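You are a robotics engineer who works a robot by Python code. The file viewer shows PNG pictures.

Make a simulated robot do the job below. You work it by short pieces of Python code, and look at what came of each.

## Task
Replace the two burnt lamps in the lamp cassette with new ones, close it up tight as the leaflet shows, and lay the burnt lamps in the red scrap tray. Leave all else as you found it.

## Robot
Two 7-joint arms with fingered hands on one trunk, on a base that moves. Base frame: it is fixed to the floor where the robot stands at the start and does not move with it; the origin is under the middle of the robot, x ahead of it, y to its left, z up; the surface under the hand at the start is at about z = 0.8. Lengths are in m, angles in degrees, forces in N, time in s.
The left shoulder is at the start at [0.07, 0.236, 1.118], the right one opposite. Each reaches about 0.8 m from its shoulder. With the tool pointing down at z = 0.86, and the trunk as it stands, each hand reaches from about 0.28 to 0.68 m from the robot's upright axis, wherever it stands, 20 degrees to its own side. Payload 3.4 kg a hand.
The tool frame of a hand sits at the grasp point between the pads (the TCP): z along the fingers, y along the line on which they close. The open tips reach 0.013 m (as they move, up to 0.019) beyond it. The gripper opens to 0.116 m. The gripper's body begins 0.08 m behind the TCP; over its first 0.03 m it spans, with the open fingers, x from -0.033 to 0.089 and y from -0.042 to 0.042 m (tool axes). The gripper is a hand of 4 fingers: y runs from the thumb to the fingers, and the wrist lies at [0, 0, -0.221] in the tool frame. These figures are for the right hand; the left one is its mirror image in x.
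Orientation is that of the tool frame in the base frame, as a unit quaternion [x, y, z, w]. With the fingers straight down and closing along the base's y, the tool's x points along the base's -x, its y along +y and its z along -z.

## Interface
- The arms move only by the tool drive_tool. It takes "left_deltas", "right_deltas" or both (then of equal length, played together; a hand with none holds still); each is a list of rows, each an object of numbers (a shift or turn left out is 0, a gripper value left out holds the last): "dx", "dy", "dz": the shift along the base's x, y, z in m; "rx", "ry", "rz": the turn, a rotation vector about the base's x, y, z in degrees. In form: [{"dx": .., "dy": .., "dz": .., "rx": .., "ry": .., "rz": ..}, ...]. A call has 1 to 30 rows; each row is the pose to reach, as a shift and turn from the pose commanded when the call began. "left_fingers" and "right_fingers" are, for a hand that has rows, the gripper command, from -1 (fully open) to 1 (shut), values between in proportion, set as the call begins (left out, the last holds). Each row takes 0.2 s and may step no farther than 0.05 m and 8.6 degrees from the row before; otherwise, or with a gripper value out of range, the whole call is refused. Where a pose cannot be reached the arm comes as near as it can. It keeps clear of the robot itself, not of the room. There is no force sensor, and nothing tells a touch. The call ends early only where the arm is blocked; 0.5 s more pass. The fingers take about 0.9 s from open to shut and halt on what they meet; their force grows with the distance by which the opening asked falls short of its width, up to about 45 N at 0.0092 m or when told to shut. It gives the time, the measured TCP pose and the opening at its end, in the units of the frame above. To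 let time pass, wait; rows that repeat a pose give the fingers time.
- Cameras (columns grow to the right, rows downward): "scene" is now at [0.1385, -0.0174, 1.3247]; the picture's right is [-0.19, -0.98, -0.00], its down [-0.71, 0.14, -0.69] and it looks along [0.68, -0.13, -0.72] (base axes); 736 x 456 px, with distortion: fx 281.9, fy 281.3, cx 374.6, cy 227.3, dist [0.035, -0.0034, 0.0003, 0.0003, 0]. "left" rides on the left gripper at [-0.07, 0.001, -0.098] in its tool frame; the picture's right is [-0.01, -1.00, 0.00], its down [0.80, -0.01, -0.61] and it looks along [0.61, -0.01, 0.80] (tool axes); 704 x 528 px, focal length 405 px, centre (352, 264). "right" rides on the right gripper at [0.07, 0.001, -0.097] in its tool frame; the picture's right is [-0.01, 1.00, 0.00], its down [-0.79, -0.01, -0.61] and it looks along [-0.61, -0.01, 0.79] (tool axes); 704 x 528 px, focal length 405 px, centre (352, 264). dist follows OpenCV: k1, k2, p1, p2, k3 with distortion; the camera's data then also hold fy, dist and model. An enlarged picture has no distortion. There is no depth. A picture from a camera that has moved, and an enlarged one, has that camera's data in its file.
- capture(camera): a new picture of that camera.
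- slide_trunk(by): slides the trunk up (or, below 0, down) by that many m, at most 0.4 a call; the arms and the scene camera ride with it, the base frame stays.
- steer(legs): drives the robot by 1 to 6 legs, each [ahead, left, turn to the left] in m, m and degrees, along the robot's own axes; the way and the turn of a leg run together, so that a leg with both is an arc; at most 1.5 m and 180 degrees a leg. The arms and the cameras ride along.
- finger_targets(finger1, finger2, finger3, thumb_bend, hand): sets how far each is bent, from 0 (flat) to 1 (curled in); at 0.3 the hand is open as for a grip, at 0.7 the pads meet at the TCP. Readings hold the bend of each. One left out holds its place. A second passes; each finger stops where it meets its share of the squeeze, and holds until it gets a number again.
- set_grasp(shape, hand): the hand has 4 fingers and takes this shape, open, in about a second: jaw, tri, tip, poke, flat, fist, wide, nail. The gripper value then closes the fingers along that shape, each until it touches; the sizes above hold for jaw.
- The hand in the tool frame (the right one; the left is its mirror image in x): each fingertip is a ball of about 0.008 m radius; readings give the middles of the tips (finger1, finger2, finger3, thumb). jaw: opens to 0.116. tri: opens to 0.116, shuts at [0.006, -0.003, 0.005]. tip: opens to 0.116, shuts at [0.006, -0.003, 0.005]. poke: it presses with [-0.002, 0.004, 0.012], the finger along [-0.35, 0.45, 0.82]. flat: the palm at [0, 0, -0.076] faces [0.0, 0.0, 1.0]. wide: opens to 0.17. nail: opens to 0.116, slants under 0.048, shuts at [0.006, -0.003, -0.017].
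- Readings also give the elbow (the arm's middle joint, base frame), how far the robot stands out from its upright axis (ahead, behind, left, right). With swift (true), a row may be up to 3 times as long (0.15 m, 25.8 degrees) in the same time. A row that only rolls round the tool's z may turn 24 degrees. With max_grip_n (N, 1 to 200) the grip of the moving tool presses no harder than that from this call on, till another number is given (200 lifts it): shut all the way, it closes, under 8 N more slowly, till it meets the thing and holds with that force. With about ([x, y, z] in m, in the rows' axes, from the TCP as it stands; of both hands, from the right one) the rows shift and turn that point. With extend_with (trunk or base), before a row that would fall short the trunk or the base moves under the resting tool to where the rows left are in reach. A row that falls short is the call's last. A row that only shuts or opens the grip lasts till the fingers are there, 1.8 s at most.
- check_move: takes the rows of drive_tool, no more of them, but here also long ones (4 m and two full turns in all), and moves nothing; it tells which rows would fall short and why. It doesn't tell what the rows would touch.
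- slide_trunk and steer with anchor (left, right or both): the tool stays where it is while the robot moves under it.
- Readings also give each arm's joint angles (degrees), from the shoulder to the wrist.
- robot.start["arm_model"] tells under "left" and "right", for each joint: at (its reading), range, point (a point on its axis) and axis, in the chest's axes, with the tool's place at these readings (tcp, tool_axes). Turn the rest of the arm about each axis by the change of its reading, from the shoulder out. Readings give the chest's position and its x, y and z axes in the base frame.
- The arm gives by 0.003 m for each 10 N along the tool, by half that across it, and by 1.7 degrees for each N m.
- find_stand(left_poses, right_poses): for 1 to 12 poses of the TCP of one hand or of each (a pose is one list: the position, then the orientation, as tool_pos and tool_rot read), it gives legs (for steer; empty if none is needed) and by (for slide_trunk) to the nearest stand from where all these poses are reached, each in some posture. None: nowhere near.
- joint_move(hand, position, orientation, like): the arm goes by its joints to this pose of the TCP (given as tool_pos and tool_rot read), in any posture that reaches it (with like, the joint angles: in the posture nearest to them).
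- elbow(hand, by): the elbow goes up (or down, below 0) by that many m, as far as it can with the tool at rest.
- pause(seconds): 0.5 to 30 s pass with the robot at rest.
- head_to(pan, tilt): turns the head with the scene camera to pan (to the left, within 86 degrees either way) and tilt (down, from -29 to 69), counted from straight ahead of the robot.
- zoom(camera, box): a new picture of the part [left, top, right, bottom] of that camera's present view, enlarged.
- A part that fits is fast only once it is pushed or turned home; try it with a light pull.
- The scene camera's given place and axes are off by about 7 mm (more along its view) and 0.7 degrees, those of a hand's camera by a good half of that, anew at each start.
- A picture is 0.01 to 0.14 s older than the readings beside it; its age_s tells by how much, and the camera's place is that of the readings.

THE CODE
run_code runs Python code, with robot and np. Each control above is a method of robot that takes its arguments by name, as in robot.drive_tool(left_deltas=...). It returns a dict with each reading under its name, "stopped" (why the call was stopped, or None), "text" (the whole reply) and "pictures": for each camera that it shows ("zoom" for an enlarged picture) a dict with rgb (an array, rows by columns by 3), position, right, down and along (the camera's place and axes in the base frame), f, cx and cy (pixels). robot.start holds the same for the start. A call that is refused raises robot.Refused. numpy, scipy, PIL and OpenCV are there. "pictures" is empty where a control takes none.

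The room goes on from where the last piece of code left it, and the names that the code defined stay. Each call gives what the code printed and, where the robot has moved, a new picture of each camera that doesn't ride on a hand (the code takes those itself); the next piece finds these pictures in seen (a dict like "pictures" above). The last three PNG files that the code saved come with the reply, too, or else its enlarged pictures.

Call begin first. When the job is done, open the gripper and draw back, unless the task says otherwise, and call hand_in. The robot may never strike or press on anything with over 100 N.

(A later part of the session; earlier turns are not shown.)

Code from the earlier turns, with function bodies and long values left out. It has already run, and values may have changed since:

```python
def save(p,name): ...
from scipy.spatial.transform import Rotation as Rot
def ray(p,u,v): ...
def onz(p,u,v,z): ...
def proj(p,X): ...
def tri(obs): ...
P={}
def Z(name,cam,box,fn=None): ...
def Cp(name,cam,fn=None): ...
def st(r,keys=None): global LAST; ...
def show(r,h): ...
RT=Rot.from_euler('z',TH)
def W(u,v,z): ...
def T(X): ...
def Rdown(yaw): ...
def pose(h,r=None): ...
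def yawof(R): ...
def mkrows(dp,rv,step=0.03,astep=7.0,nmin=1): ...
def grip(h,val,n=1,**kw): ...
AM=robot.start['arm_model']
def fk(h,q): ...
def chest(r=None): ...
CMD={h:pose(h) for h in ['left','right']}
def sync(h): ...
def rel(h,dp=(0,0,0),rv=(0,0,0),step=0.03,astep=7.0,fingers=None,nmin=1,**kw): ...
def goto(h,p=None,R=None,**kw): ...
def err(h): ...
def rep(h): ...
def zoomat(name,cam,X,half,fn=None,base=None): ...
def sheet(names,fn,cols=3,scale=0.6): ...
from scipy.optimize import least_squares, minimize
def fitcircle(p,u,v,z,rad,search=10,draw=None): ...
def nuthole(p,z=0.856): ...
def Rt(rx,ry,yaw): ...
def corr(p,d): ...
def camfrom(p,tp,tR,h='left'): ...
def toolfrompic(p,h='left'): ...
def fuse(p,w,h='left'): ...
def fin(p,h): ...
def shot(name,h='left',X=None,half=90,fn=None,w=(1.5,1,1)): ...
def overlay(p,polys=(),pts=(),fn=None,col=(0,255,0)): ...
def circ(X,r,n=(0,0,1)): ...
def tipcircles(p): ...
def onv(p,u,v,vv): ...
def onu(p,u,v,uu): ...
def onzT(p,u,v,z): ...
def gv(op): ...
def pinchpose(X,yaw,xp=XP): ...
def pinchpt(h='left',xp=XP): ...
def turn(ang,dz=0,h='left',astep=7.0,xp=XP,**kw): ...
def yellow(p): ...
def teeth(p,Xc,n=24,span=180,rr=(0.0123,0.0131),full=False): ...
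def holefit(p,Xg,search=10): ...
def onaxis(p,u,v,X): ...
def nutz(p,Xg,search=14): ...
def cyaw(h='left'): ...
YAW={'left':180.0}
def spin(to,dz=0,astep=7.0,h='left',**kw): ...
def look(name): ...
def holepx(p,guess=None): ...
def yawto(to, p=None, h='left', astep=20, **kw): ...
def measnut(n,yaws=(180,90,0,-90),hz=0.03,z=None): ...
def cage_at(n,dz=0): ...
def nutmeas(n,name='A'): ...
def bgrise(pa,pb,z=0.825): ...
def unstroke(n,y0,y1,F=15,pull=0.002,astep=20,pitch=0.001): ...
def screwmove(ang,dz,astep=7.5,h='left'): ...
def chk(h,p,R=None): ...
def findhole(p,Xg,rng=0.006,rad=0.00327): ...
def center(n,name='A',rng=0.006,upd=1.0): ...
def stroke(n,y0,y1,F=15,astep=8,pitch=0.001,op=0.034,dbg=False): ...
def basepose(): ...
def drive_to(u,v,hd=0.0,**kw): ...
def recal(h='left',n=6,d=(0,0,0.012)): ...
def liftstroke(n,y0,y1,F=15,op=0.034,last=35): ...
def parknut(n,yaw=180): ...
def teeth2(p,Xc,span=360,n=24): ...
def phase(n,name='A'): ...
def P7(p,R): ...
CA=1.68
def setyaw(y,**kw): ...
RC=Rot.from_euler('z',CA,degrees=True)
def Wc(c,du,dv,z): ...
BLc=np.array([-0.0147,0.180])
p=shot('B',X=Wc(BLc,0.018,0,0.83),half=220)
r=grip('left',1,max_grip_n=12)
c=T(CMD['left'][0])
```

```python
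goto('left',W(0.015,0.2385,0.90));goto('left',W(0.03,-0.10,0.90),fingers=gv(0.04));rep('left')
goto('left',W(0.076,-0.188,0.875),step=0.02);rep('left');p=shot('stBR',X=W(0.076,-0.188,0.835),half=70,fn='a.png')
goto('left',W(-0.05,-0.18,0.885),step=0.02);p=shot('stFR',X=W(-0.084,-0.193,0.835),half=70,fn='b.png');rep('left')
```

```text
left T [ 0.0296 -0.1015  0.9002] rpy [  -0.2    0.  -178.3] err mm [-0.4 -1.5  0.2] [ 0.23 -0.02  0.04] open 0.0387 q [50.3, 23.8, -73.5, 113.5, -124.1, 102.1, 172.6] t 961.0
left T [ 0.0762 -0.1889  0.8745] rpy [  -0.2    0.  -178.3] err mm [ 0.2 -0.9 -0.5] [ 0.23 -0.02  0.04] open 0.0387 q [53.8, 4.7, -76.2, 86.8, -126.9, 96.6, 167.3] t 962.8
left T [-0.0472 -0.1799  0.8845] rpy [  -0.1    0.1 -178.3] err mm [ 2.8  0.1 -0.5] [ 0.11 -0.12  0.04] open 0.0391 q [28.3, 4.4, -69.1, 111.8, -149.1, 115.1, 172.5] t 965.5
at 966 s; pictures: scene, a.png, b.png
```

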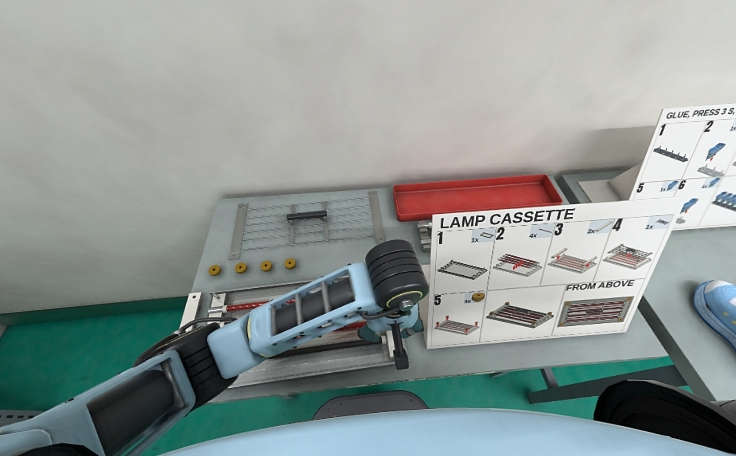

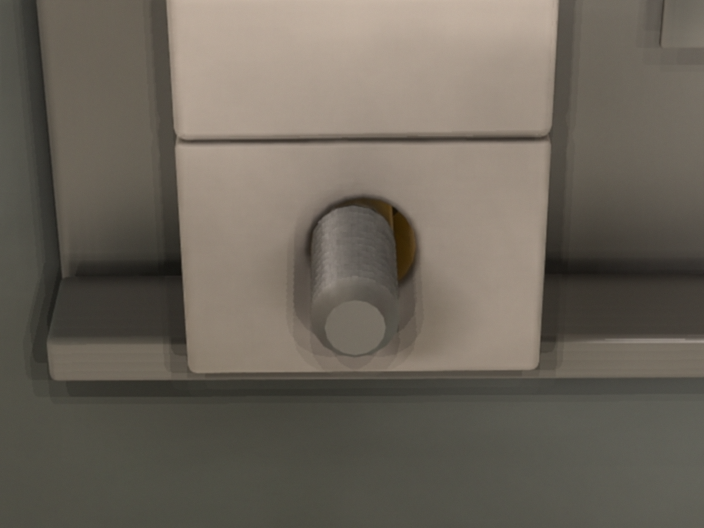

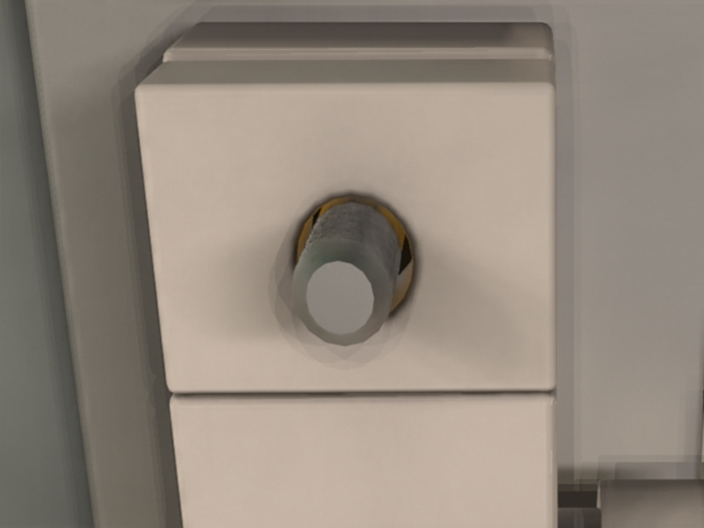

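```python
print('studs',onzT(P['stBR'],355,328,0.844),onzT(P['stFR'],340,297,0.844),'holes',onzT(P['stBR'],362,244,0.8302),onzT(P['stFR'],354,259,0.8302))
goto('left',W(0.02,-0.10,0.91),step=0.02);setyaw(CA);rep('left');print(T(LAST['left_elbow']))
BRc=np.array([-0.004,-0.1903])
goto('left',Wc(BRc,0.018,0,0.87),step=0.02,fingers=gv(0.038));Z('sc','scene',[330,200,490,380],'b.png')
goto('left',Wc(BRc,0.018,0,0.842),step=0.01)
goto('left',Wc(BRc,0.018,0,0.8285),step=0.004);rep('left')
p=shot('B',X=Wc(BRc,0.018,0,0.83),half=260);overlay(p,tipcircles(p),fn='a.png')
```

```text
studs [ 0.0763 -0.1879  0.844 ] [-0.0839 -0.1931  0.844 ] holes [ 0.0767 -0.1874  0.8302] [-0.0834 -0.1933  0.8302]
left T [ 0.0213 -0.1006  0.9107] rpy [-0.1  0.4  1.9] err mm [ 1.3 -0.6  0.7] [-0.09  0.35  0.27] open 0.0391 q [69.3, 27.0, -90.5, 116.3, -110.6, 89.2, 1.6] t 971.0
[-0.0082  0.2067  1.1485]
left T [ 0.0141 -0.1898  0.8293] rpy [-0.1  0.4  2.1] err mm [ 0.1 -0.   0.8] [-0.09  0.35  0.38] open 0.0375 q [62.3, 7.0, -97.3, 93.9, -118.1, 81.9, 2.8] t 975.0
at 975 s; pictures: scene, b.png, a.png
```

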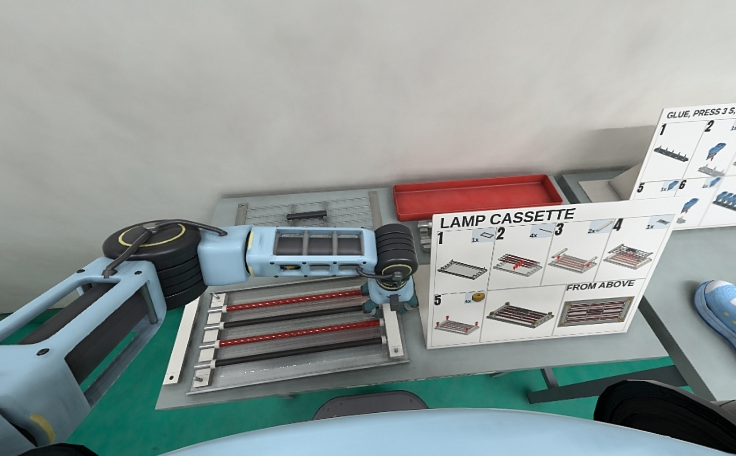

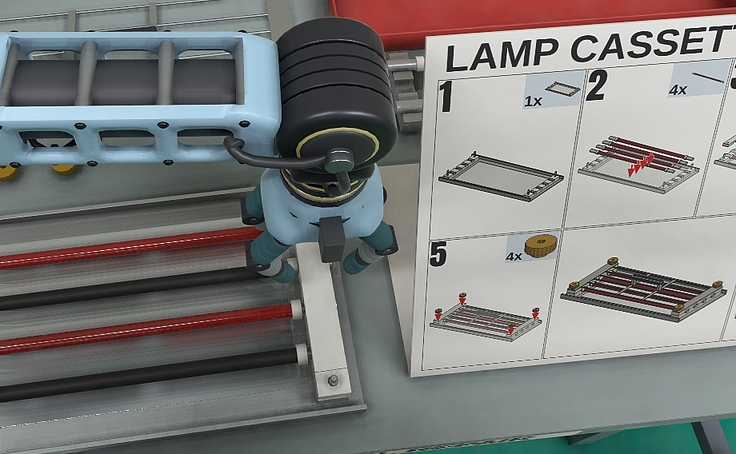

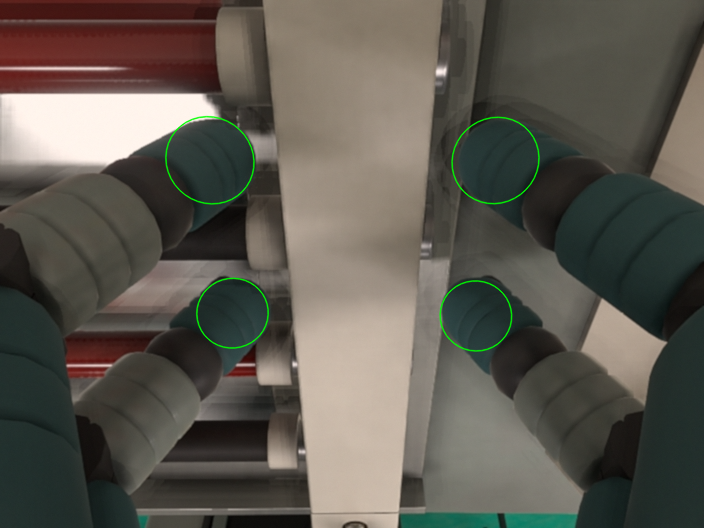

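```python
rel('left',(0,0,0.0006))
r=grip('left',1,max_grip_n=12);print(r['left_fingertips'],r['left_opening']);shot('rb0');rep('left')
BARR_HOME=CMD['left']
rel('left',(0,0,0.006),nmin=4);shot('rb1');rep('left')
rel('left',(0,0,0.012),nmin=6);shot('rb2');rep('left');print(LAST['left_fingertips'])
rel('left',(0,0,0.018),nmin=6);shot('rb3');rep('left')
sheet(['rb0','rb1','rb2','rb3'],'a.png',cols=2,scale=0.8)
Z('sc','scene',[330,260,450,390],'b.png')
```

```text
[[-0.0195, 0.018, 0.0051], [0.0191, 0.0183, 0.0052], [0.0188, -0.0179, 0.0053], [-0.0175, -0.0177, 0.004]] 0.0217
left T [ 0.0141 -0.1896  0.8295] rpy [-0.1  0.4  2.1] err mm [0.1 0.2 0.4] [-0.09  0.35  0.38] open 0.0217 q [62.4, 7.1, -97.3, 94.0, -118.1, 81.9, 2.8] t 976.7
left T [ 0.0136 -0.1911  0.8341] rpy [-0.2  0.3  1.9] err mm [-0.4 -1.3 -1. ] [-0.21  0.24  0.27] open 0.0218 q [62.9, 7.3, -97.0, 94.7, -117.8, 82.4, 3.0] t 977.9
left T [ 0.0156 -0.1891  0.8462] rpy [-0.2  0.3  2.1] err mm [ 1.7  0.7 -0.9] [-0.21  0.24  0.38] open 0.0218 q [63.9, 7.6, -96.0, 96.3, -116.8, 83.8, 3.6] t 979.5
[[-0.0195, 0.018, 0.0051], [0.0191, 0.0183, 0.0052], [0.0188, -0.0179, 0.0053], [-0.0175, -0.0177, 0.004]]
left T [ 0.0142 -0.191   0.8646] rpy [-0.2  0.4  2.1] err mm [ 0.2 -1.2 -0.5] [-0.21  0.36  0.38] open 0.022 q [65.4, 7.8, -94.5, 98.2, -115.1, 85.9, 4.4] t 981.4
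at 981 s; pictures: scene, a.png, b.png
```

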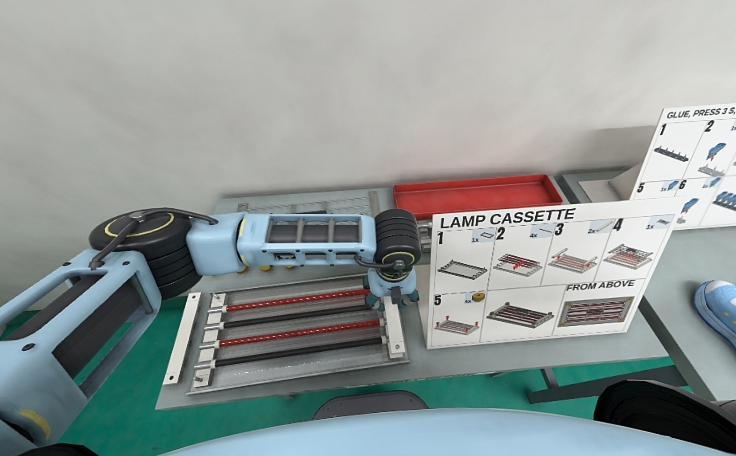

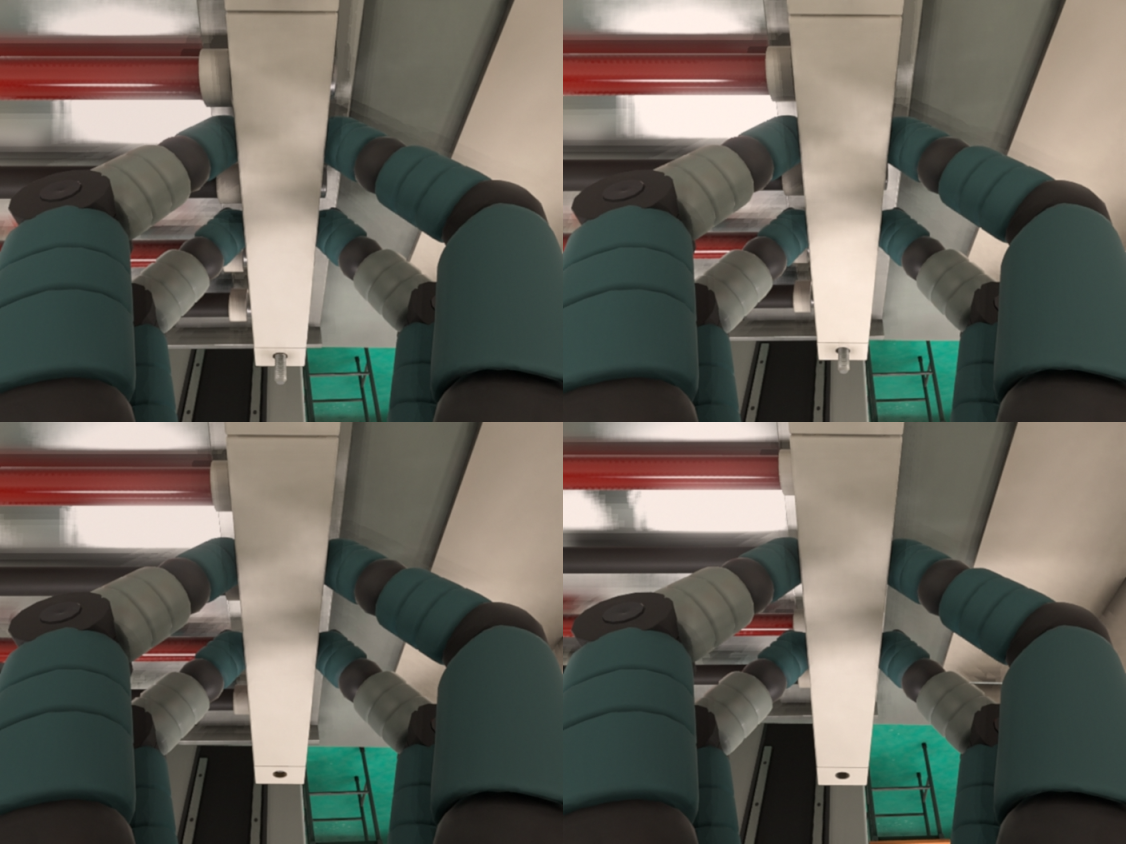

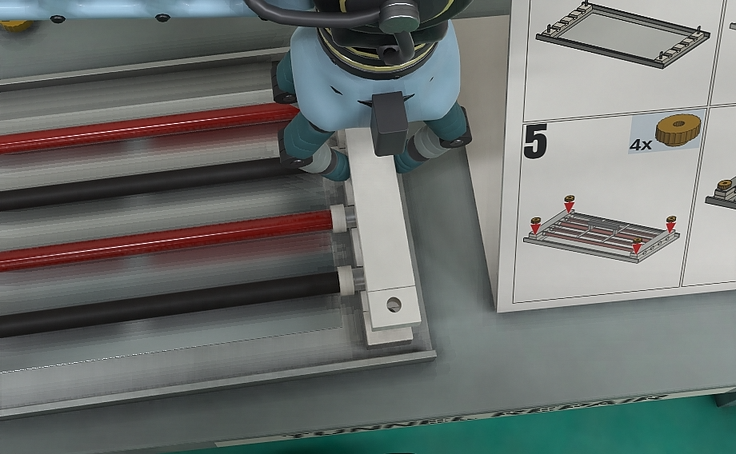

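```python
rel('left',(0,0,0.008));goto('left',W(0.03,-0.08,0.88),step=0.02);setyaw(90+CA,astep=7)
goto('left',W(0.138,-0.09,0.88),step=0.02);goto('left',W(0.138,-0.09,0.822),step=0.012);shot('rb4')
goto('left',W(0.138,-0.09,0.8135),step=0.003);shot('rb5');rep('left');print(LAST['left_fingertips'])
grip('left',gv(0.036));print(LAST['left_opening']);BARR_PARK=CMD['left'];shot('rb6')
rel('left',(0,0,0.003));print(LAST['left_opening']);rel('left',(0,0,0.06),step=0.012);shot('rb7')
sheet(['rb4','rb5','rb6','rb7'],'a.png',cols=2,scale=0.7)
goto('left',W(0.0,-0.11,0.89),fingers=gv(0.08));rep('left');shot('openR',X=W(-0.004,-0.185,0.82),half=260,fn='b.png')
```

```text
left T [ 0.1394 -0.0902  0.8131] rpy [-0.2 -0.1 91.4] err mm [ 1.4 -0.2 -0.4] [ 0.06 -0.25 -0.27] open 0.0221 q [57.3, 18.5, -83.0, 81.0, -120.3, 81.4, 64.7] t 991.5
[[-0.0184, 0.0174, 0.0039], [0.0193, 0.0172, 0.0043], [0.0188, -0.0179, 0.0053], [-0.0181, -0.0196, 0.0045]]
0.0316
0.0366
left T [ 0.0007 -0.1116  0.8885] rpy [-0.5  0.  91.6] err mm [ 0.7 -1.6 -1.5] [-0.03 -0.49 -0.11] open 0.0801 q [56.4, 24.7, -84.1, 117.3, -121.5, 95.8, 91.1] t 997.1
at 997 s; pictures: scene, a.png, b.png
```

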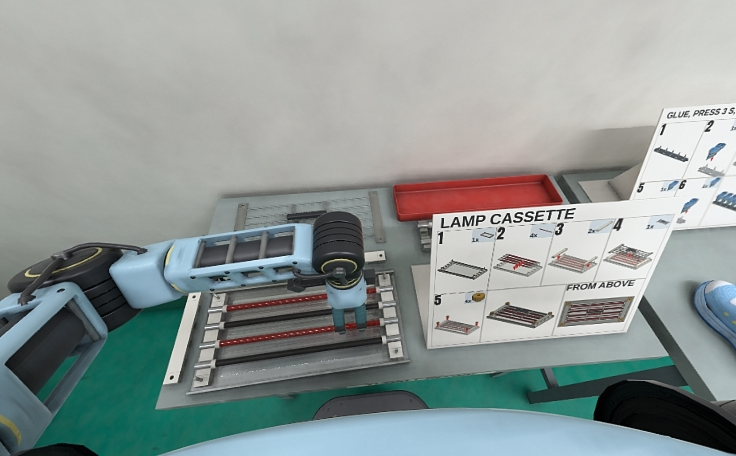

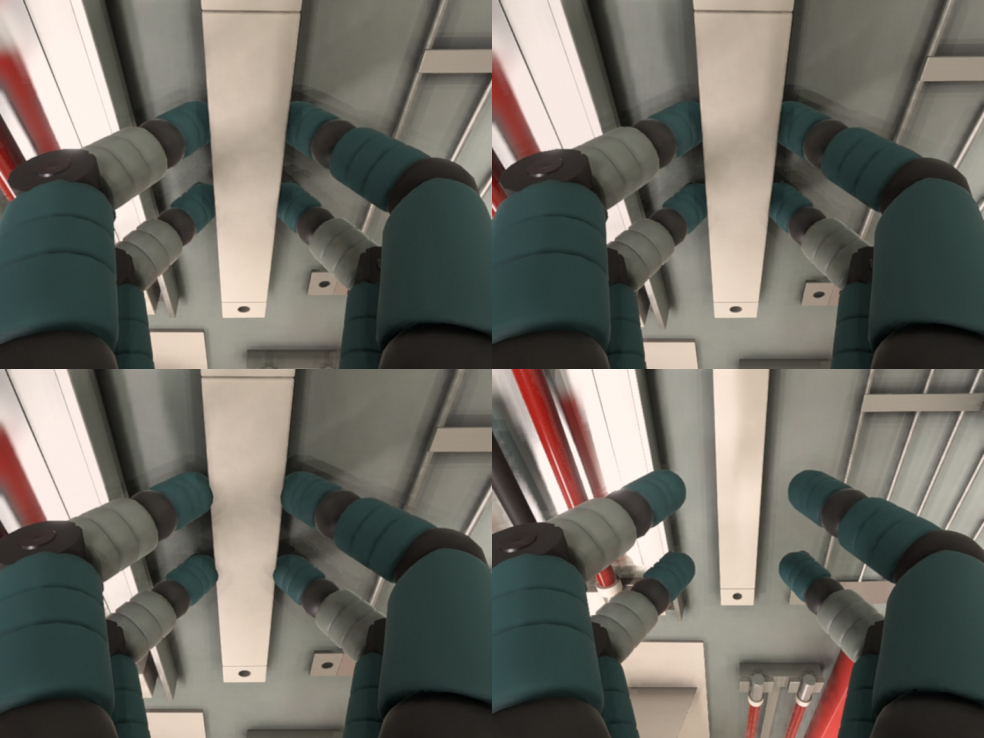

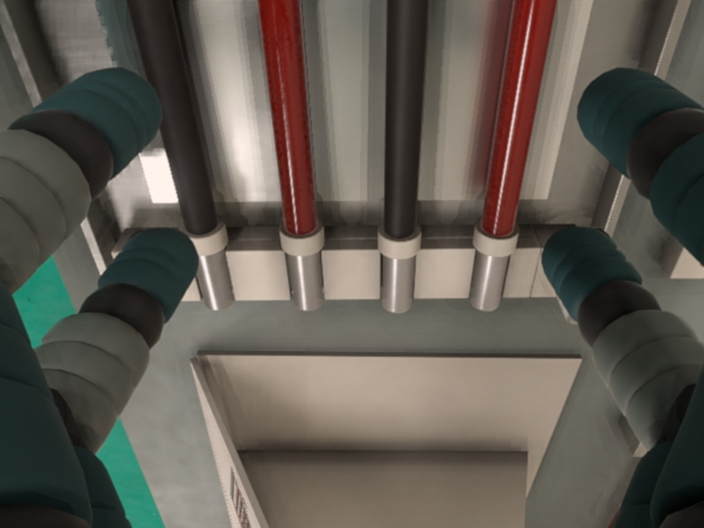

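```python
def intool(p,u,v,x=None,z=None):
    tp,tR=p['fused'];o,d=ray(p,u,v);o=tR.inv().apply(o-tp);d=tR.inv().apply(d)
    return o+d*((x-o[0])/d[0] if x is not None else (z-o[2])/d[2])
print('t1 far: tip',intool(P['t1'],192,358,x=0.019),'dist joint',intool(P['t1'],103,430,x=0.019),' near tip',intool(P['t1'],157,105,x=-0.019),'joint',intool(P['t1'],35,172,x=-0.019))
g=P['gd0'];print('gd0',intool(g,300,177,x=-0.019),intool(g,250,200,x=-0.019),intool(g,108,243,x=-0.028))
o=P['openR'];print('lamps right collars',[onzT(o,u,v,0.818) for u,v in [(207,241),(302,242),(400,243),(495,243)]],'cap ends',[onzT(o,u,v,0.824) for u,v in [(308,310),(397,311)]])
print('strut',onzT(o,526,452,0.803),onzT(o,240,452,0.803),'foot',onzT(o,582,357,0.803))
goto('left',W(0.1,-0.09,0.95),fingers=-1);goto('left',W(0.19,-0.11,0.97),Rt(-20,0,90));rep('left');shot('rk1',fn='a.png')
goto('left',W(0.2,-0.13,0.92),Rt(-10,0,90));rep('left');shot('rk2',fn='b.png');YAW['left']=90.
```

```text
t1 far: tip [0.019  0.0227 0.0041] dist joint [ 0.019   0.032  -0.0099]  near tip [-0.019   0.0224  0.0043] joint [-0.019   0.0319 -0.0115]
gd0 [-0.019   0.0123  0.0029] [-0.019   0.0224 -0.0091] [-0.028   0.0366 -0.0397]
lamps right collars [array([-0.0585, -0.1764,  0.818 ]), array([-0.0229, -0.1761,  0.818 ]), array([ 0.014 , -0.1758,  0.818 ]), array([ 0.0499, -0.175 ,  0.818 ])] cap ends [array([-0.0214, -0.2059,  0.824 ]), array([ 0.0142, -0.2058,  0.824 ])]
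strut [ 0.098  -0.3414  0.803 ] [-0.0684 -0.3438  0.803 ] foot [ 0.1091 -0.2571  0.803 ]
left T [ 0.1924 -0.11    0.9709] rpy [-0.1 20.  90.1] err mm [ 2.4 -0.   0.9] [-0.03 -0.07  0.1 ] open 0.116 q [64.5, 24.2, -65.3, 85.3, -103.0, 84.2, 54.6] t 1000.0
left T [ 0.201  -0.1304  0.9192] rpy [-0.1 10.  90.1] err mm [ 1.  -0.4 -0.8] [-0.02 -0.07  0.15] open 0.116 q [66.2, 13.5, -72.8, 72.7, -109.7, 84.9, 55.1] t 1001.1
at 1001 s; pictures: scene, a.png, b.png
```

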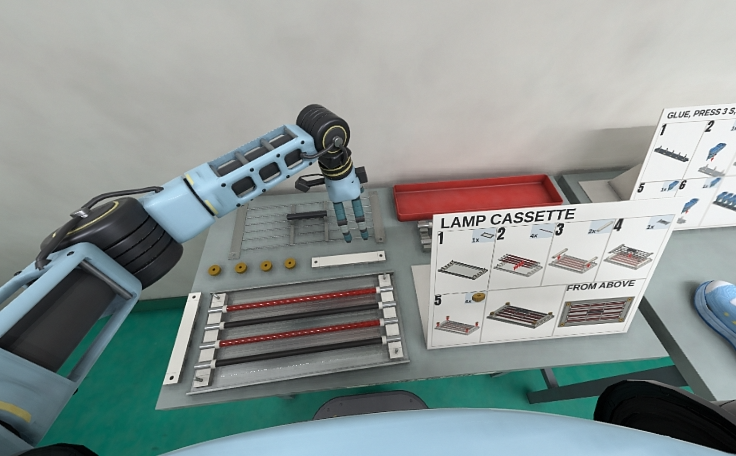

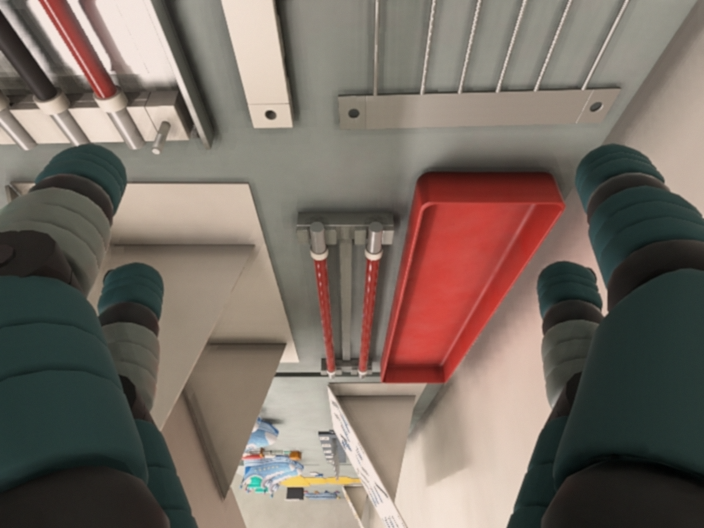

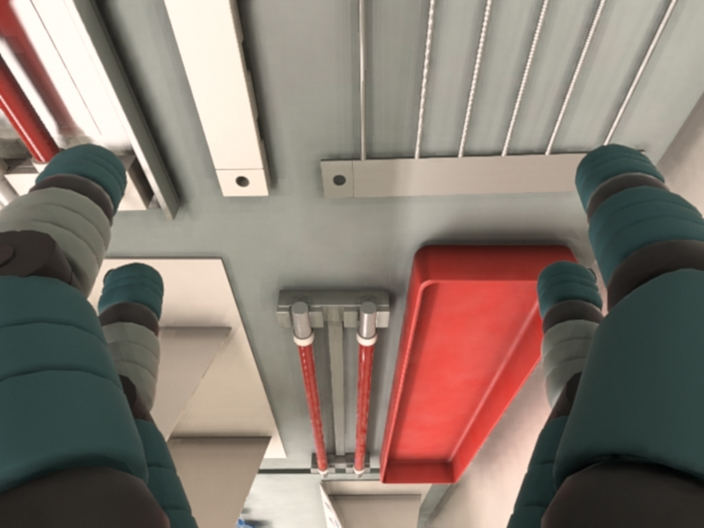

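```python
k1,k2=P['rk1'],P['rk2']
for n,a,b in [('F near',(319,255),(303,341)),('B near',(373,254),(367,341)),('F far',(331,374),(323,473)),('B far',(363,374),(359,472)),('trayFL top',(424,204),(425,281)),('trayFR',(380,382),(380,483)),('trayBR',(446,382),(455,483))]:
    X,rs=tri([(k1,*a),(k2,*b)]);print(n,T(X),rs,onzT(k2,*b,0.8205 if n[0]!='t' else 0.838))
def ik_all(h,chestp,chestR,p,R,q0,n=14):
    # postures along the elbow circle
    pl=chestR.T@(p-chestp);Rl=chestR.T@R.as_matrix();lo,hi=np.array(AM[h]['range']).T;out=[]
    for q1 in np.linspace(20,110,n):
        def f(x):
            pp,RR,_,_=fk(h,np.r_[q1,x]);return np.r_[(pp-pl)*100,Rot.from_matrix(RR@Rl.T).as_rotvec()*20]
        s=least_squares(f,np.clip(q0[1:],lo[1:]+1,hi[1:]-1),bounds=(lo[1:],hi[1:]),max_nfev=30)
        if s.cost<1e-3:
            q=np.r_[q1,s.x];_,_,pts,axs=fk(h,q);out.append((q,chestp+pts@chestR.T))
    return out
def leafdist(X):
    X=np.atleast_2d([T(x) for x in np.atleast_2d(X)]);a=np.array([-0.078,0.803]);b=np.array([0.072,1.066])
    t=np.clip(((X[:,[0,2]]-a)@(b-a))/((b-a)@(b-a)),0,1);d=X[:,[0,2]]-(a+t[:,None]*(b-a));dv=X[:,1]-np.clip(X[:,1],-0.685,-0.26)
    return np.sqrt((d**2).sum(1)+dv**2)
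def seg(a,b,n=12): return a+np.linspace(0,1,n)[:,None]*(b-a)
def evalstand(u,v,hd,zc,targets):
    cp=W(u,v,zc);cR=(RT*Rot.from_euler('z',hd,degrees=True)).as_matrix()
    for nm,p,R in targets:
        sols=ik_all('left',cp,cR,p,R,np.array([65,15,-75,75,-110,85,60.]),n=7)
        print(' ',nm,[(int(q[0]),int(q[1]),int(q[3]),int(q[5]),int(q[6]),round(float(leafdist(seg(pts[3],pts[5])).min()),3),round(float(leafdist(seg(pts[1],pts[3])).min()),2)) for q,pts in sols])
tg=[('rackF',W(0.165,-0.487,0.825),Rdown(90)),('rackB',W(0.215,-0.487,0.825),Rdown(90)),('tray',W(0.30,-0.47,0.83),Rdown(90)),('l1',W(-0.063,-0.006,0.822),Rdown(90)),('l3',W(0.009,-0.006,0.822),Rdown(90))]
for s in [(-0.30,-0.33,-40,1.28),(-0.30,-0.40,-30,1.28)]:
    print(s);evalstand(*s,tg)
```

```text
F near [ 0.1631 -0.3268  0.8257] [0.0003, 0.0003] [ 0.1621 -0.3355  0.8205]
B near [ 0.2119 -0.3093  0.8368] [0.0008, 0.0008] [ 0.2139 -0.3358  0.8205]
F far [ 0.1589 -0.6939  0.8179] [0.0008, 0.0008] [ 0.1602 -0.6859  0.8205]
B far [ 0.2126 -0.712   0.812 ] [0.0, 0.0] [ 0.212  -0.6819  0.8205]
trayFL top [ 0.2575 -0.2918  0.7947] [0.0008, 0.0008] [ 0.246  -0.2409  0.838 ]
trayFR [ 0.2411 -0.6923  0.8321] [0.001, 0.001] [ 0.2407 -0.6703  0.838 ]
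trayBR [ 0.3475 -0.6828  0.8352] [0.0001, 0.0001] [ 0.3449 -0.6719  0.838 ]
(-0.3, -0.33, -40, 1.28)
  rackF [(20, 18, 86, 96, 67, 0.002, 0.05), (35, 32, 86, 85, 81, 0.047, 0.08), (50, 37, 86, 75, 89, 0.083, 0.11), (65, 38, 86, 65, 94, 0.092, 0.15), (80, 34, 86, 54, 97, 0.093, 0.18), (95, 22, 86, 38, 96, 0.093, 0.21)]
  rackB [(35, 28, 76, 86, 70, 0.048, 0.06), (50, 35, 76, 75, 79, 0.094, 0.11), (65, 37, 76, 65, 83, 0.123, 0.14), (80, 33, 76, 54, 85, 0.133, 0.18)]
  tray [(50, 30, 56, 77, 59, 0.095, 0.09), (65, 34, 56, 66, 64, 0.139, 0.14), (80, 30, 56, 54, 63, 0.169, 0.17)]
  l1 []
  l3 [(50, 119, 124, 18, 81, 0.258, 0.28), (65, 128, 124, 25, 57, 0.258, 0.28), (80, 143, 124, 38, 36, 0.258, 0.28)]
(-0.3, -0.4, -30, 1.28)
  rackF [(20, 17, 88, 96, 61, 0.006, 0.05), (35, 31, 88, 85, 75, 0.022, 0.06), (50, 36, 88, 76, 83, 0.066, 0.1), (65, 36, 88, 66, 88, 0.085, 0.13), (80, 32, 88, 55, 91, 0.09, 0.17), (95, 19, 88, 38, 91, 0.091, 0.21)]
  rackB [(35, 25, 77, 87, 64, 0.02, 0.04), (50, 33, 77, 76, 73, 0.073, 0.09), (65, 34, 77, 66, 77, 0.109, 0.13), (80, 30, 77, 54, 80, 0.126, 0.17)]
  tray [(50, 25, 54, 78, 52, 0.069, 0.07), (65, 29, 54, 67, 57, 0.121, 0.12), (80, 24, 54, 54, 57, 0.156, 0.17)]
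  l1 [(50, 120, 122, 14, 68, 0.275, 0.29), (65, 131, 122, 23, 38, 0.275, 0.29), (80, 146, 122, 37, 17, 0.275, 0.29)]
  l3 [(20, 111, 117, 9, 72, 0.258, 0.29), (35, 113, 117, 14, 54, 0.258, 0.29), (50, 116, 117, 19, 43, 0.258, 0.29), (65, 123, 117, 27, 33, 0.258, 0.29), (80, 132, 117, 38, 24, 0.258, 0.29), (95, 145, 117, 52, 13, 0.258, 0.29)]
at 1001 s; pictures: none, as the robot has not moved
```

```python
CC=np.array([-0.0094,-0.0056]);CA=1.72;RC=Rot.from_euler('z',CA,degrees=True)
goto('left',W(0.1,-0.05,0.92),Rdown(90+CA),fingers=gv(0.019));YAW['left']=90+CA
goto('left',Wc(CC,0.018,0,0.86));goto('left',Wc(CC,0.018,0,0.84),step=0.01);rep('left')
p=shot('A');overlay(p,[np.array([Wc(CC,0.018+s*0.006,-0.17,0.818),Wc(CC,0.018+s*0.006,0.06,0.818)]) for s in (-1,1)],fn='a.png')
goto('left',Wc(CC,0.018,0,0.8225),step=0.004);rep('left');print(LAST['left_fingertips'])
p=shot('B',X=Wc(CC,0.018,0,0.82),half=200);overlay(p,tipcircles(p),fn='b.png')
```

```text
left T [ 0.0083 -0.0047  0.8404] rpy [-0.2  0.  91.6] err mm [-0.2  0.3  0.4] [-0.01 -0.16 -0.15] open 0.0183 q [50.1, 46.2, -84.1, 122.6, -125.6, 85.2, 78.2] t 1005.3
left T [ 0.0097 -0.0056  0.8229] rpy [-0.1  0.2 91.6] err mm [ 1.1 -0.6  0.4] [-0.17 -0.15 -0.15] open 0.0183 q [48.6, 45.5, -85.2, 120.2, -127.7, 83.0, 77.7] t 1006.8
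[[-0.0194, 0.0181, 0.0054], [0.0186, 0.0178, 0.0053], [0.0191, -0.0179, 0.004], [-0.0186, -0.0182, 0.0053]]
at 1007 s; pictures: scene, a.png, b.png
```

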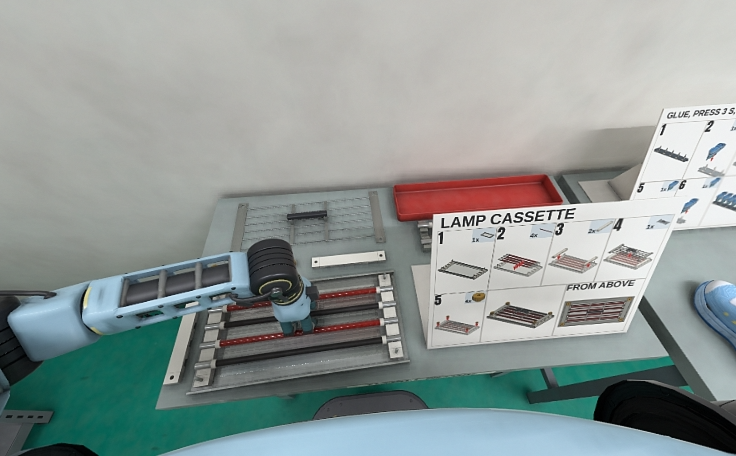

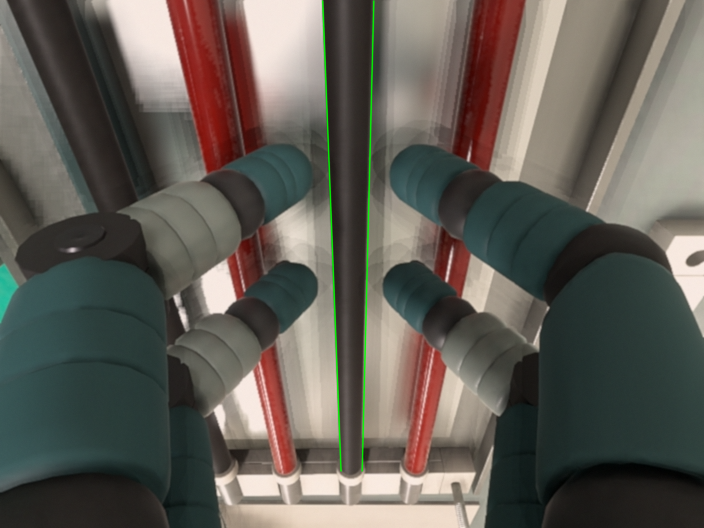

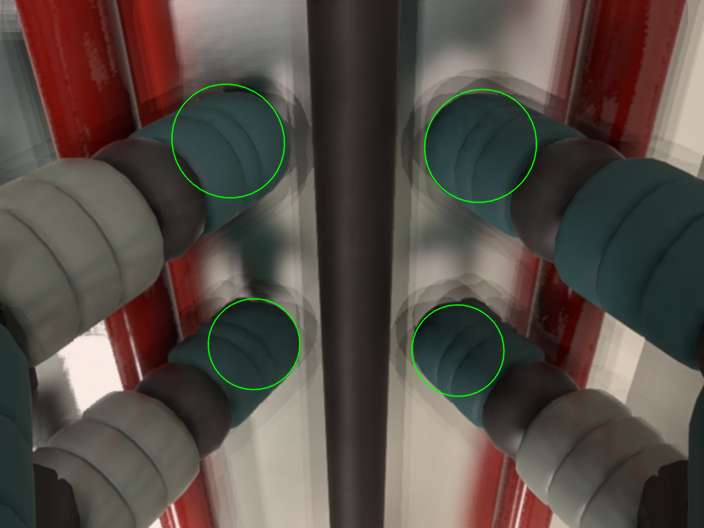

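```python
LBOX=[292,380,412,470]
def lampshot(name):
    shot(name);p=Z(name+'z','left',LBOX);fin(p,'left')
r=grip('left',1,max_grip_n=8);print(r['left_fingertips'],r['left_opening']);lampshot('L0')
rel('left',(0,0,0.008),nmin=4);lampshot('L1');rep('left')
rel('left',(0,0,0.04),step=0.008);lampshot('L2');rep('left');print(LAST['left_fingertips'])
sheet(['L0','L1','L2','L0z','L1z','L2z'],'a.png',scale=0.65)
Z('sc','scene',[175,255,425,405],'b.png')
```

```text
[[-0.0195, 0.0124, 0.005], [0.0188, 0.0123, 0.0054], [0.0185, -0.0122, 0.004], [-0.0179, -0.0112, 0.0049]] 0.0069
left T [ 0.0086 -0.0056  0.8304] rpy [-0.1  0.2 91.6] err mm [ 0.  -0.5 -0.1] [-0.17 -0.15 -0.15] open 0.0072 q [49.1, 45.8, -84.7, 121.2, -127.0, 83.9, 77.9] t 1009.4
left T [ 0.0104 -0.0044  0.8696] rpy [-0.2  0.1 91.6] err mm [ 1.8  0.6 -0.9] [-0.1  -0.24 -0.15] open 0.0073 q [52.0, 47.1, -81.4, 126.0, -122.3, 88.8, 79.1] t 1010.8
[[-0.0195, 0.0124, 0.005], [0.0198, 0.0104, 0.0043], [0.0194, -0.0123, 0.0037], [-0.0186, -0.0117, 0.0036]]
at 1011 s; pictures: scene, a.png, b.png
```

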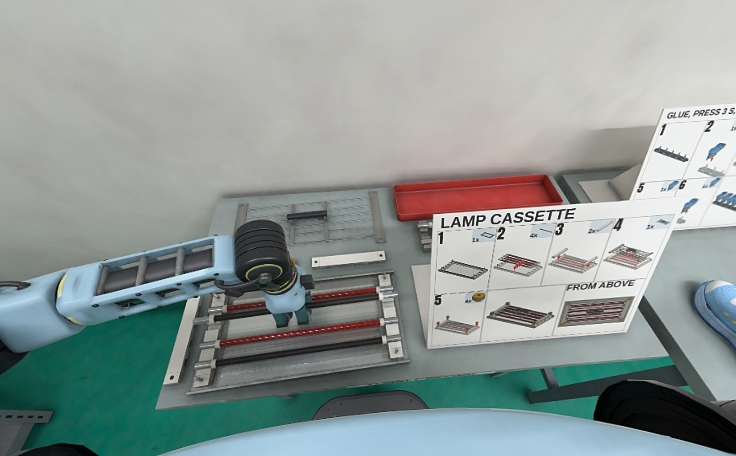

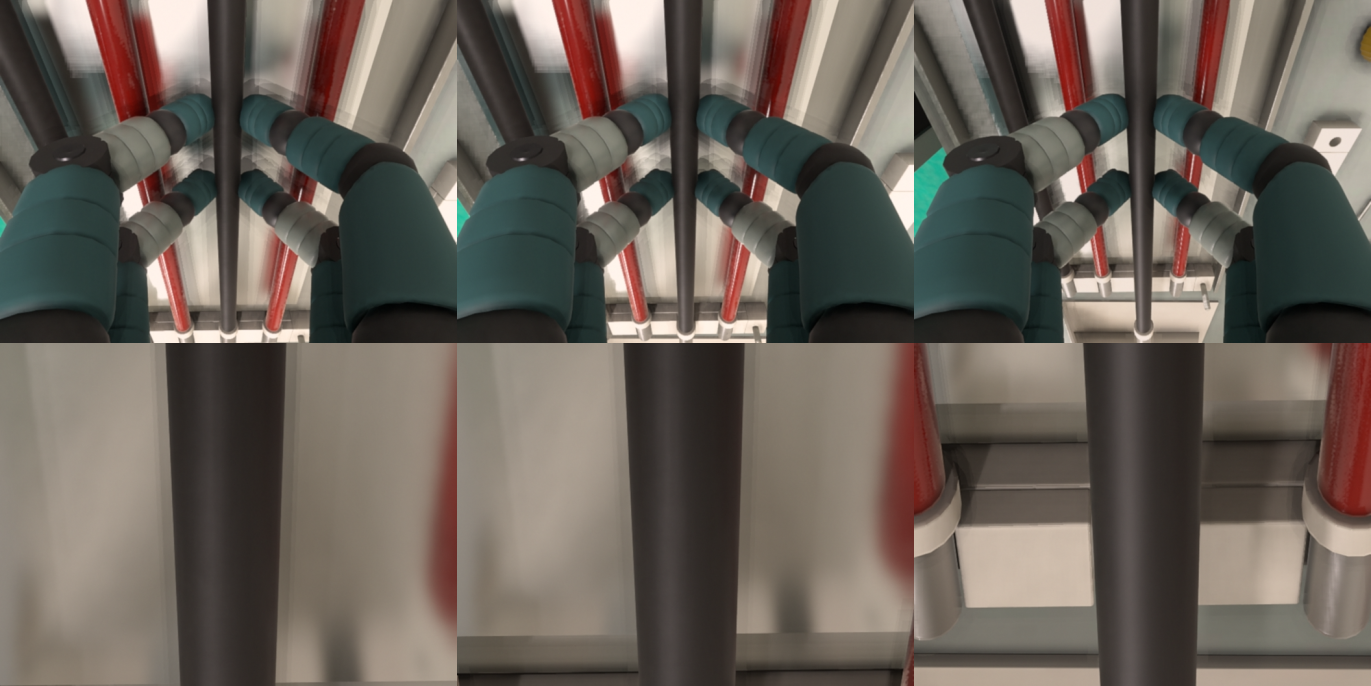

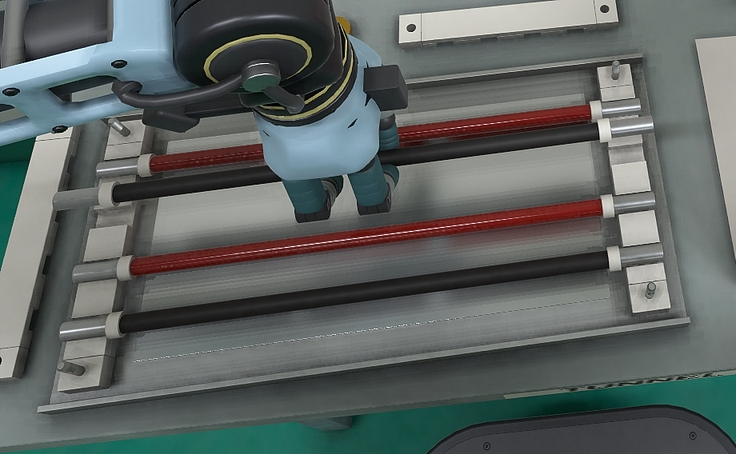

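```python
LBOX=[292,438,412,528];lampshot('L2')
def restand(u,v,hd,dz=0.0,turnfirst=True):
    (u0,v0),h0=basepose()
    def leg(hh): return [float(x) for x in Rot.from_euler('z',-hh,degrees=True).apply([u-u0,v-v0,0])[:2]]+[0.0]
    legs=[[0.0,0.0,float(hd-h0)],leg(hd)] if turnfirst else [leg(h0),[0.0,0.0,float(hd-h0)]]
    legs=[l for l in legs if np.abs(l).max()>0.002]
    if dz>0: st(robot.slide_trunk(by=dz,anchor='left'))
    r=st(robot.steer(legs=legs,anchor='left'))
    if dz<0: r=st(robot.slide_trunk(by=dz,anchor='left'))
    print('base',basepose(),r['stopped'],r['chest position']);rep('left');sync('right');return r
def armclear():
    p,R,pts,axs=fk('left',LAST['left_joint angles']);c,Rc=chest();pts=c+pts@Rc.T
    print('forearm-leaflet %.3f upper %.3f'%(leafdist(seg(pts[3],pts[5])).min(),leafdist(seg(pts[1],pts[3])).min()),'elbow',T(pts[3]).round(3))
goto('left',W(0.05,-0.005,0.91),step=0.02);goto('left',W(0.21,-0.005,0.91),step=0.02);goto('left',W(0.21,-0.10,0.91),Rdown(90),step=0.02);YAW['left']=90.
r=restand(-0.30,-0.35,-40,dz=0.04);armclear();lampshot('L3')
st(robot.head_to(pan=25,tilt=45))
sheet(['L2','L3','L2z','L3z'],'a.png',cols=2)
```

```text
base (array([-0.3025, -0.3505]), -39.900000000000006) None [0.3602, -0.4823, 1.274]
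left T [ 0.21   -0.1012  0.909 ] rpy [ 0.   0.2 89.9] err mm [ 0.  -1.2 -1. ] [-0.16  0.01 -0.06] open 0.0069 q [39.2, 114.5, -83.4, 115.6, -88.4, 45.1, 41.6] t 1028.2
forearm-leaflet 0.220 upper 0.274 elbow [0.027 0.024 1.344]
at 1030 s; pictures: scene, a.png
```

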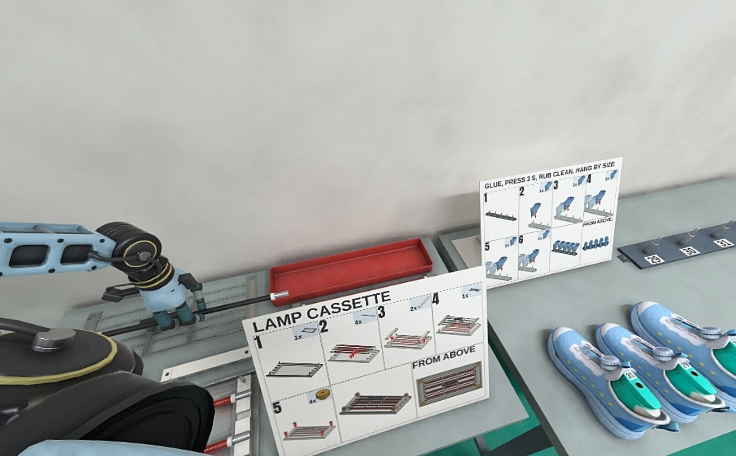

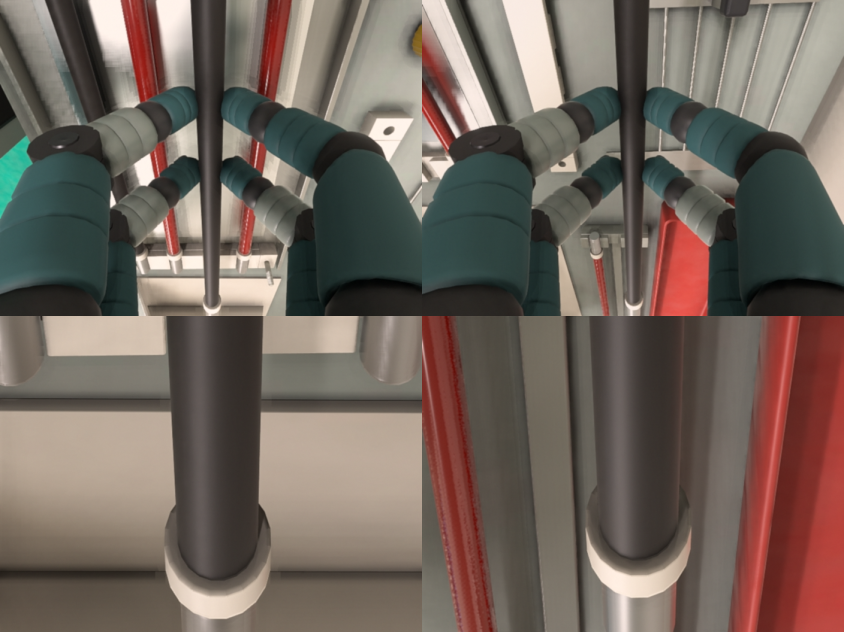

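```python
p=Z('trayS','scene',[255,215,455,325],'b.png')
goto('left',W(0.295,-0.2,0.91),step=0.02);armclear()
goto('left',W(0.295,-0.33,0.91),step=0.02);armclear()
goto('left',W(0.295,-0.465,0.91),step=0.02);armclear();rep('left');lampshot('L4');save(P['L4'],'a.png')
```

```text
forearm-leaflet 0.223 upper 0.259 elbow [ 0.092 -0.014  1.267]
forearm-leaflet 0.183 upper 0.212 elbow [ 0.135 -0.083  1.206]
forearm-leaflet 0.149 upper 0.146 elbow [ 0.158 -0.198  1.176]
left T [ 0.2957 -0.4694  0.9088] rpy [ 0.2 -0.  89.9] err mm [ 0.7 -4.4 -1.2] [ 0.01  0.16 -0.06] open 0.0072 q [59.2, 45.1, -68.6, 76.4, -110.3, 83.8, 68.3] t 1036.1
at 1036 s; pictures: scene, b.png, a.png
```

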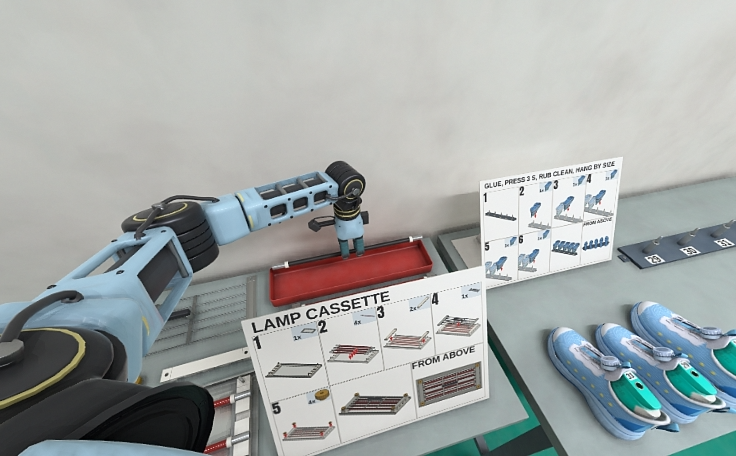

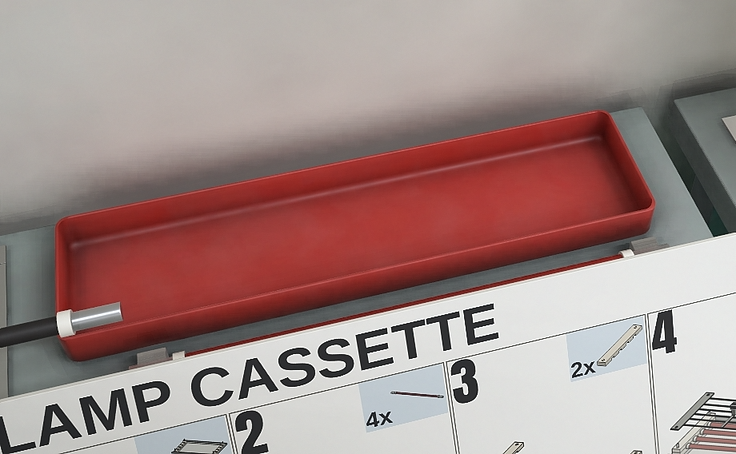

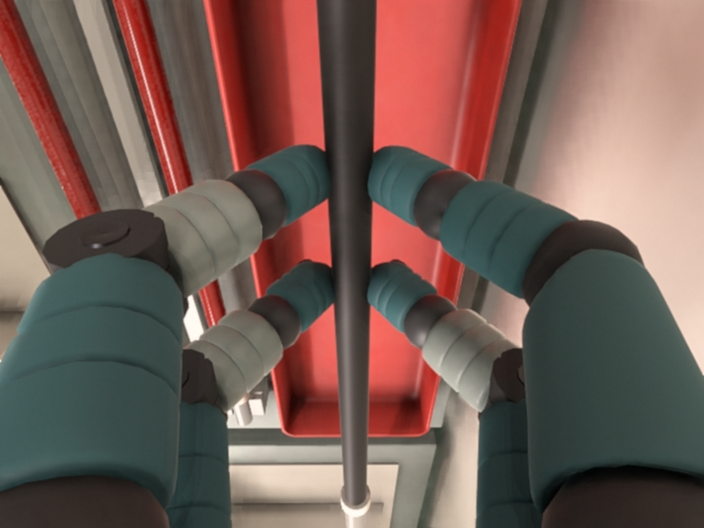

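```python
p=P['L4']
print('far rim',onzT(p,283,436,0.835),onzT(p,428,435,0.835),'sides',onzT(p,205,0,0.835),onzT(p,520,0,0.835))
print('tri far corners',T(tri([(p,281,436),(P['rk2'],380,483)])[0]),T(tri([(p,429,436),(P['rk2'],455,483)])[0]))
print('near rim',onzT(P['rk2'],425,281,0.835),onzT(P['rk1'],424,204,0.835),onzT(P['rk1'],562,204,0.835))
print('floor far edge',onzT(p,320,401,0.803), 'table',onzT(p,250,428,0.8))
s=P['trayS'];print('scene',[onzT(s,u,v,0.841) for u,v in [(57,220),(606,111),(654,208),(60,340)]])
recal(n=4,d=(0,0,-0.01))
```

```text
far rim [ 0.2445 -0.691   0.835 ] [ 0.3533 -0.6902  0.835 ] sides [ 0.2461 -0.416   0.835 ] [ 0.3542 -0.4161  0.835 ]
tri far corners [ 0.2421 -0.697   0.8313] [ 0.3539 -0.7009  0.8301]
near rim [ 0.2469 -0.2444  0.835 ] [ 0.2459 -0.2464  0.835 ] [ 0.3479 -0.2467  0.835 ]
floor far edge [ 0.2702 -0.6938  0.803 ] table [ 0.2056 -0.7382  0.8   ]
scene [array([ 0.359 , -0.2451,  0.841 ]), array([ 0.3572, -0.6899,  0.841 ]), array([ 0.2527, -0.6884,  0.841 ]), array([ 0.2526, -0.2464,  0.841 ])]
recal [ 1.1 -1.9 -1.6] [0.   0.02 0.03] [0.8 1.  0.5]
at 1039 s; pictures: scene
```

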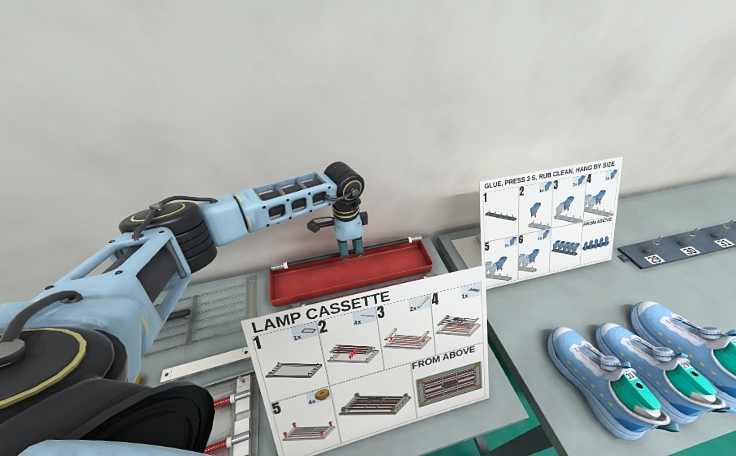

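```python
goto('left',W(0.311,-0.470,0.87),step=0.015);goto('left',W(0.311,-0.470,0.83),step=0.01);armclear();shot('A')
goto('left',W(0.311,-0.470,0.8178),step=0.003);rep('left');shot('B');print(LAST['left_fingertips'])
grip('left',gv(0.02));print(LAST['left_opening']);shot('C')
rel('left',(0,0,0.004));rel('left',(0,0,0.07),step=0.012);shot('D')
sheet(['A','B','C','D'],'a.png',cols=2,scale=0.8)
Z('trayS','scene',[255,215,455,325],'b.png')
```

```text
forearm-leaflet 0.115 upper 0.112 elbow [ 0.146 -0.228  1.149]
left T [ 0.3089 -0.4702  0.818 ] rpy [ 0.   0.  89.9] err mm [-2.1 -0.2  0.2] [-0.01 -0.02 -0.08] open 0.0072 q [54.4, 35.6, -70.9, 57.1, -112.6, 72.3, 60.0] t 1043.5
[[-0.019, 0.0127, 0.0043], [0.0198, 0.0104, 0.0043], [0.0199, -0.0113, 0.005], [-0.0186, -0.0117, 0.0036]]
0.0205
at 1047 s; pictures: scene, a.png, b.png
```

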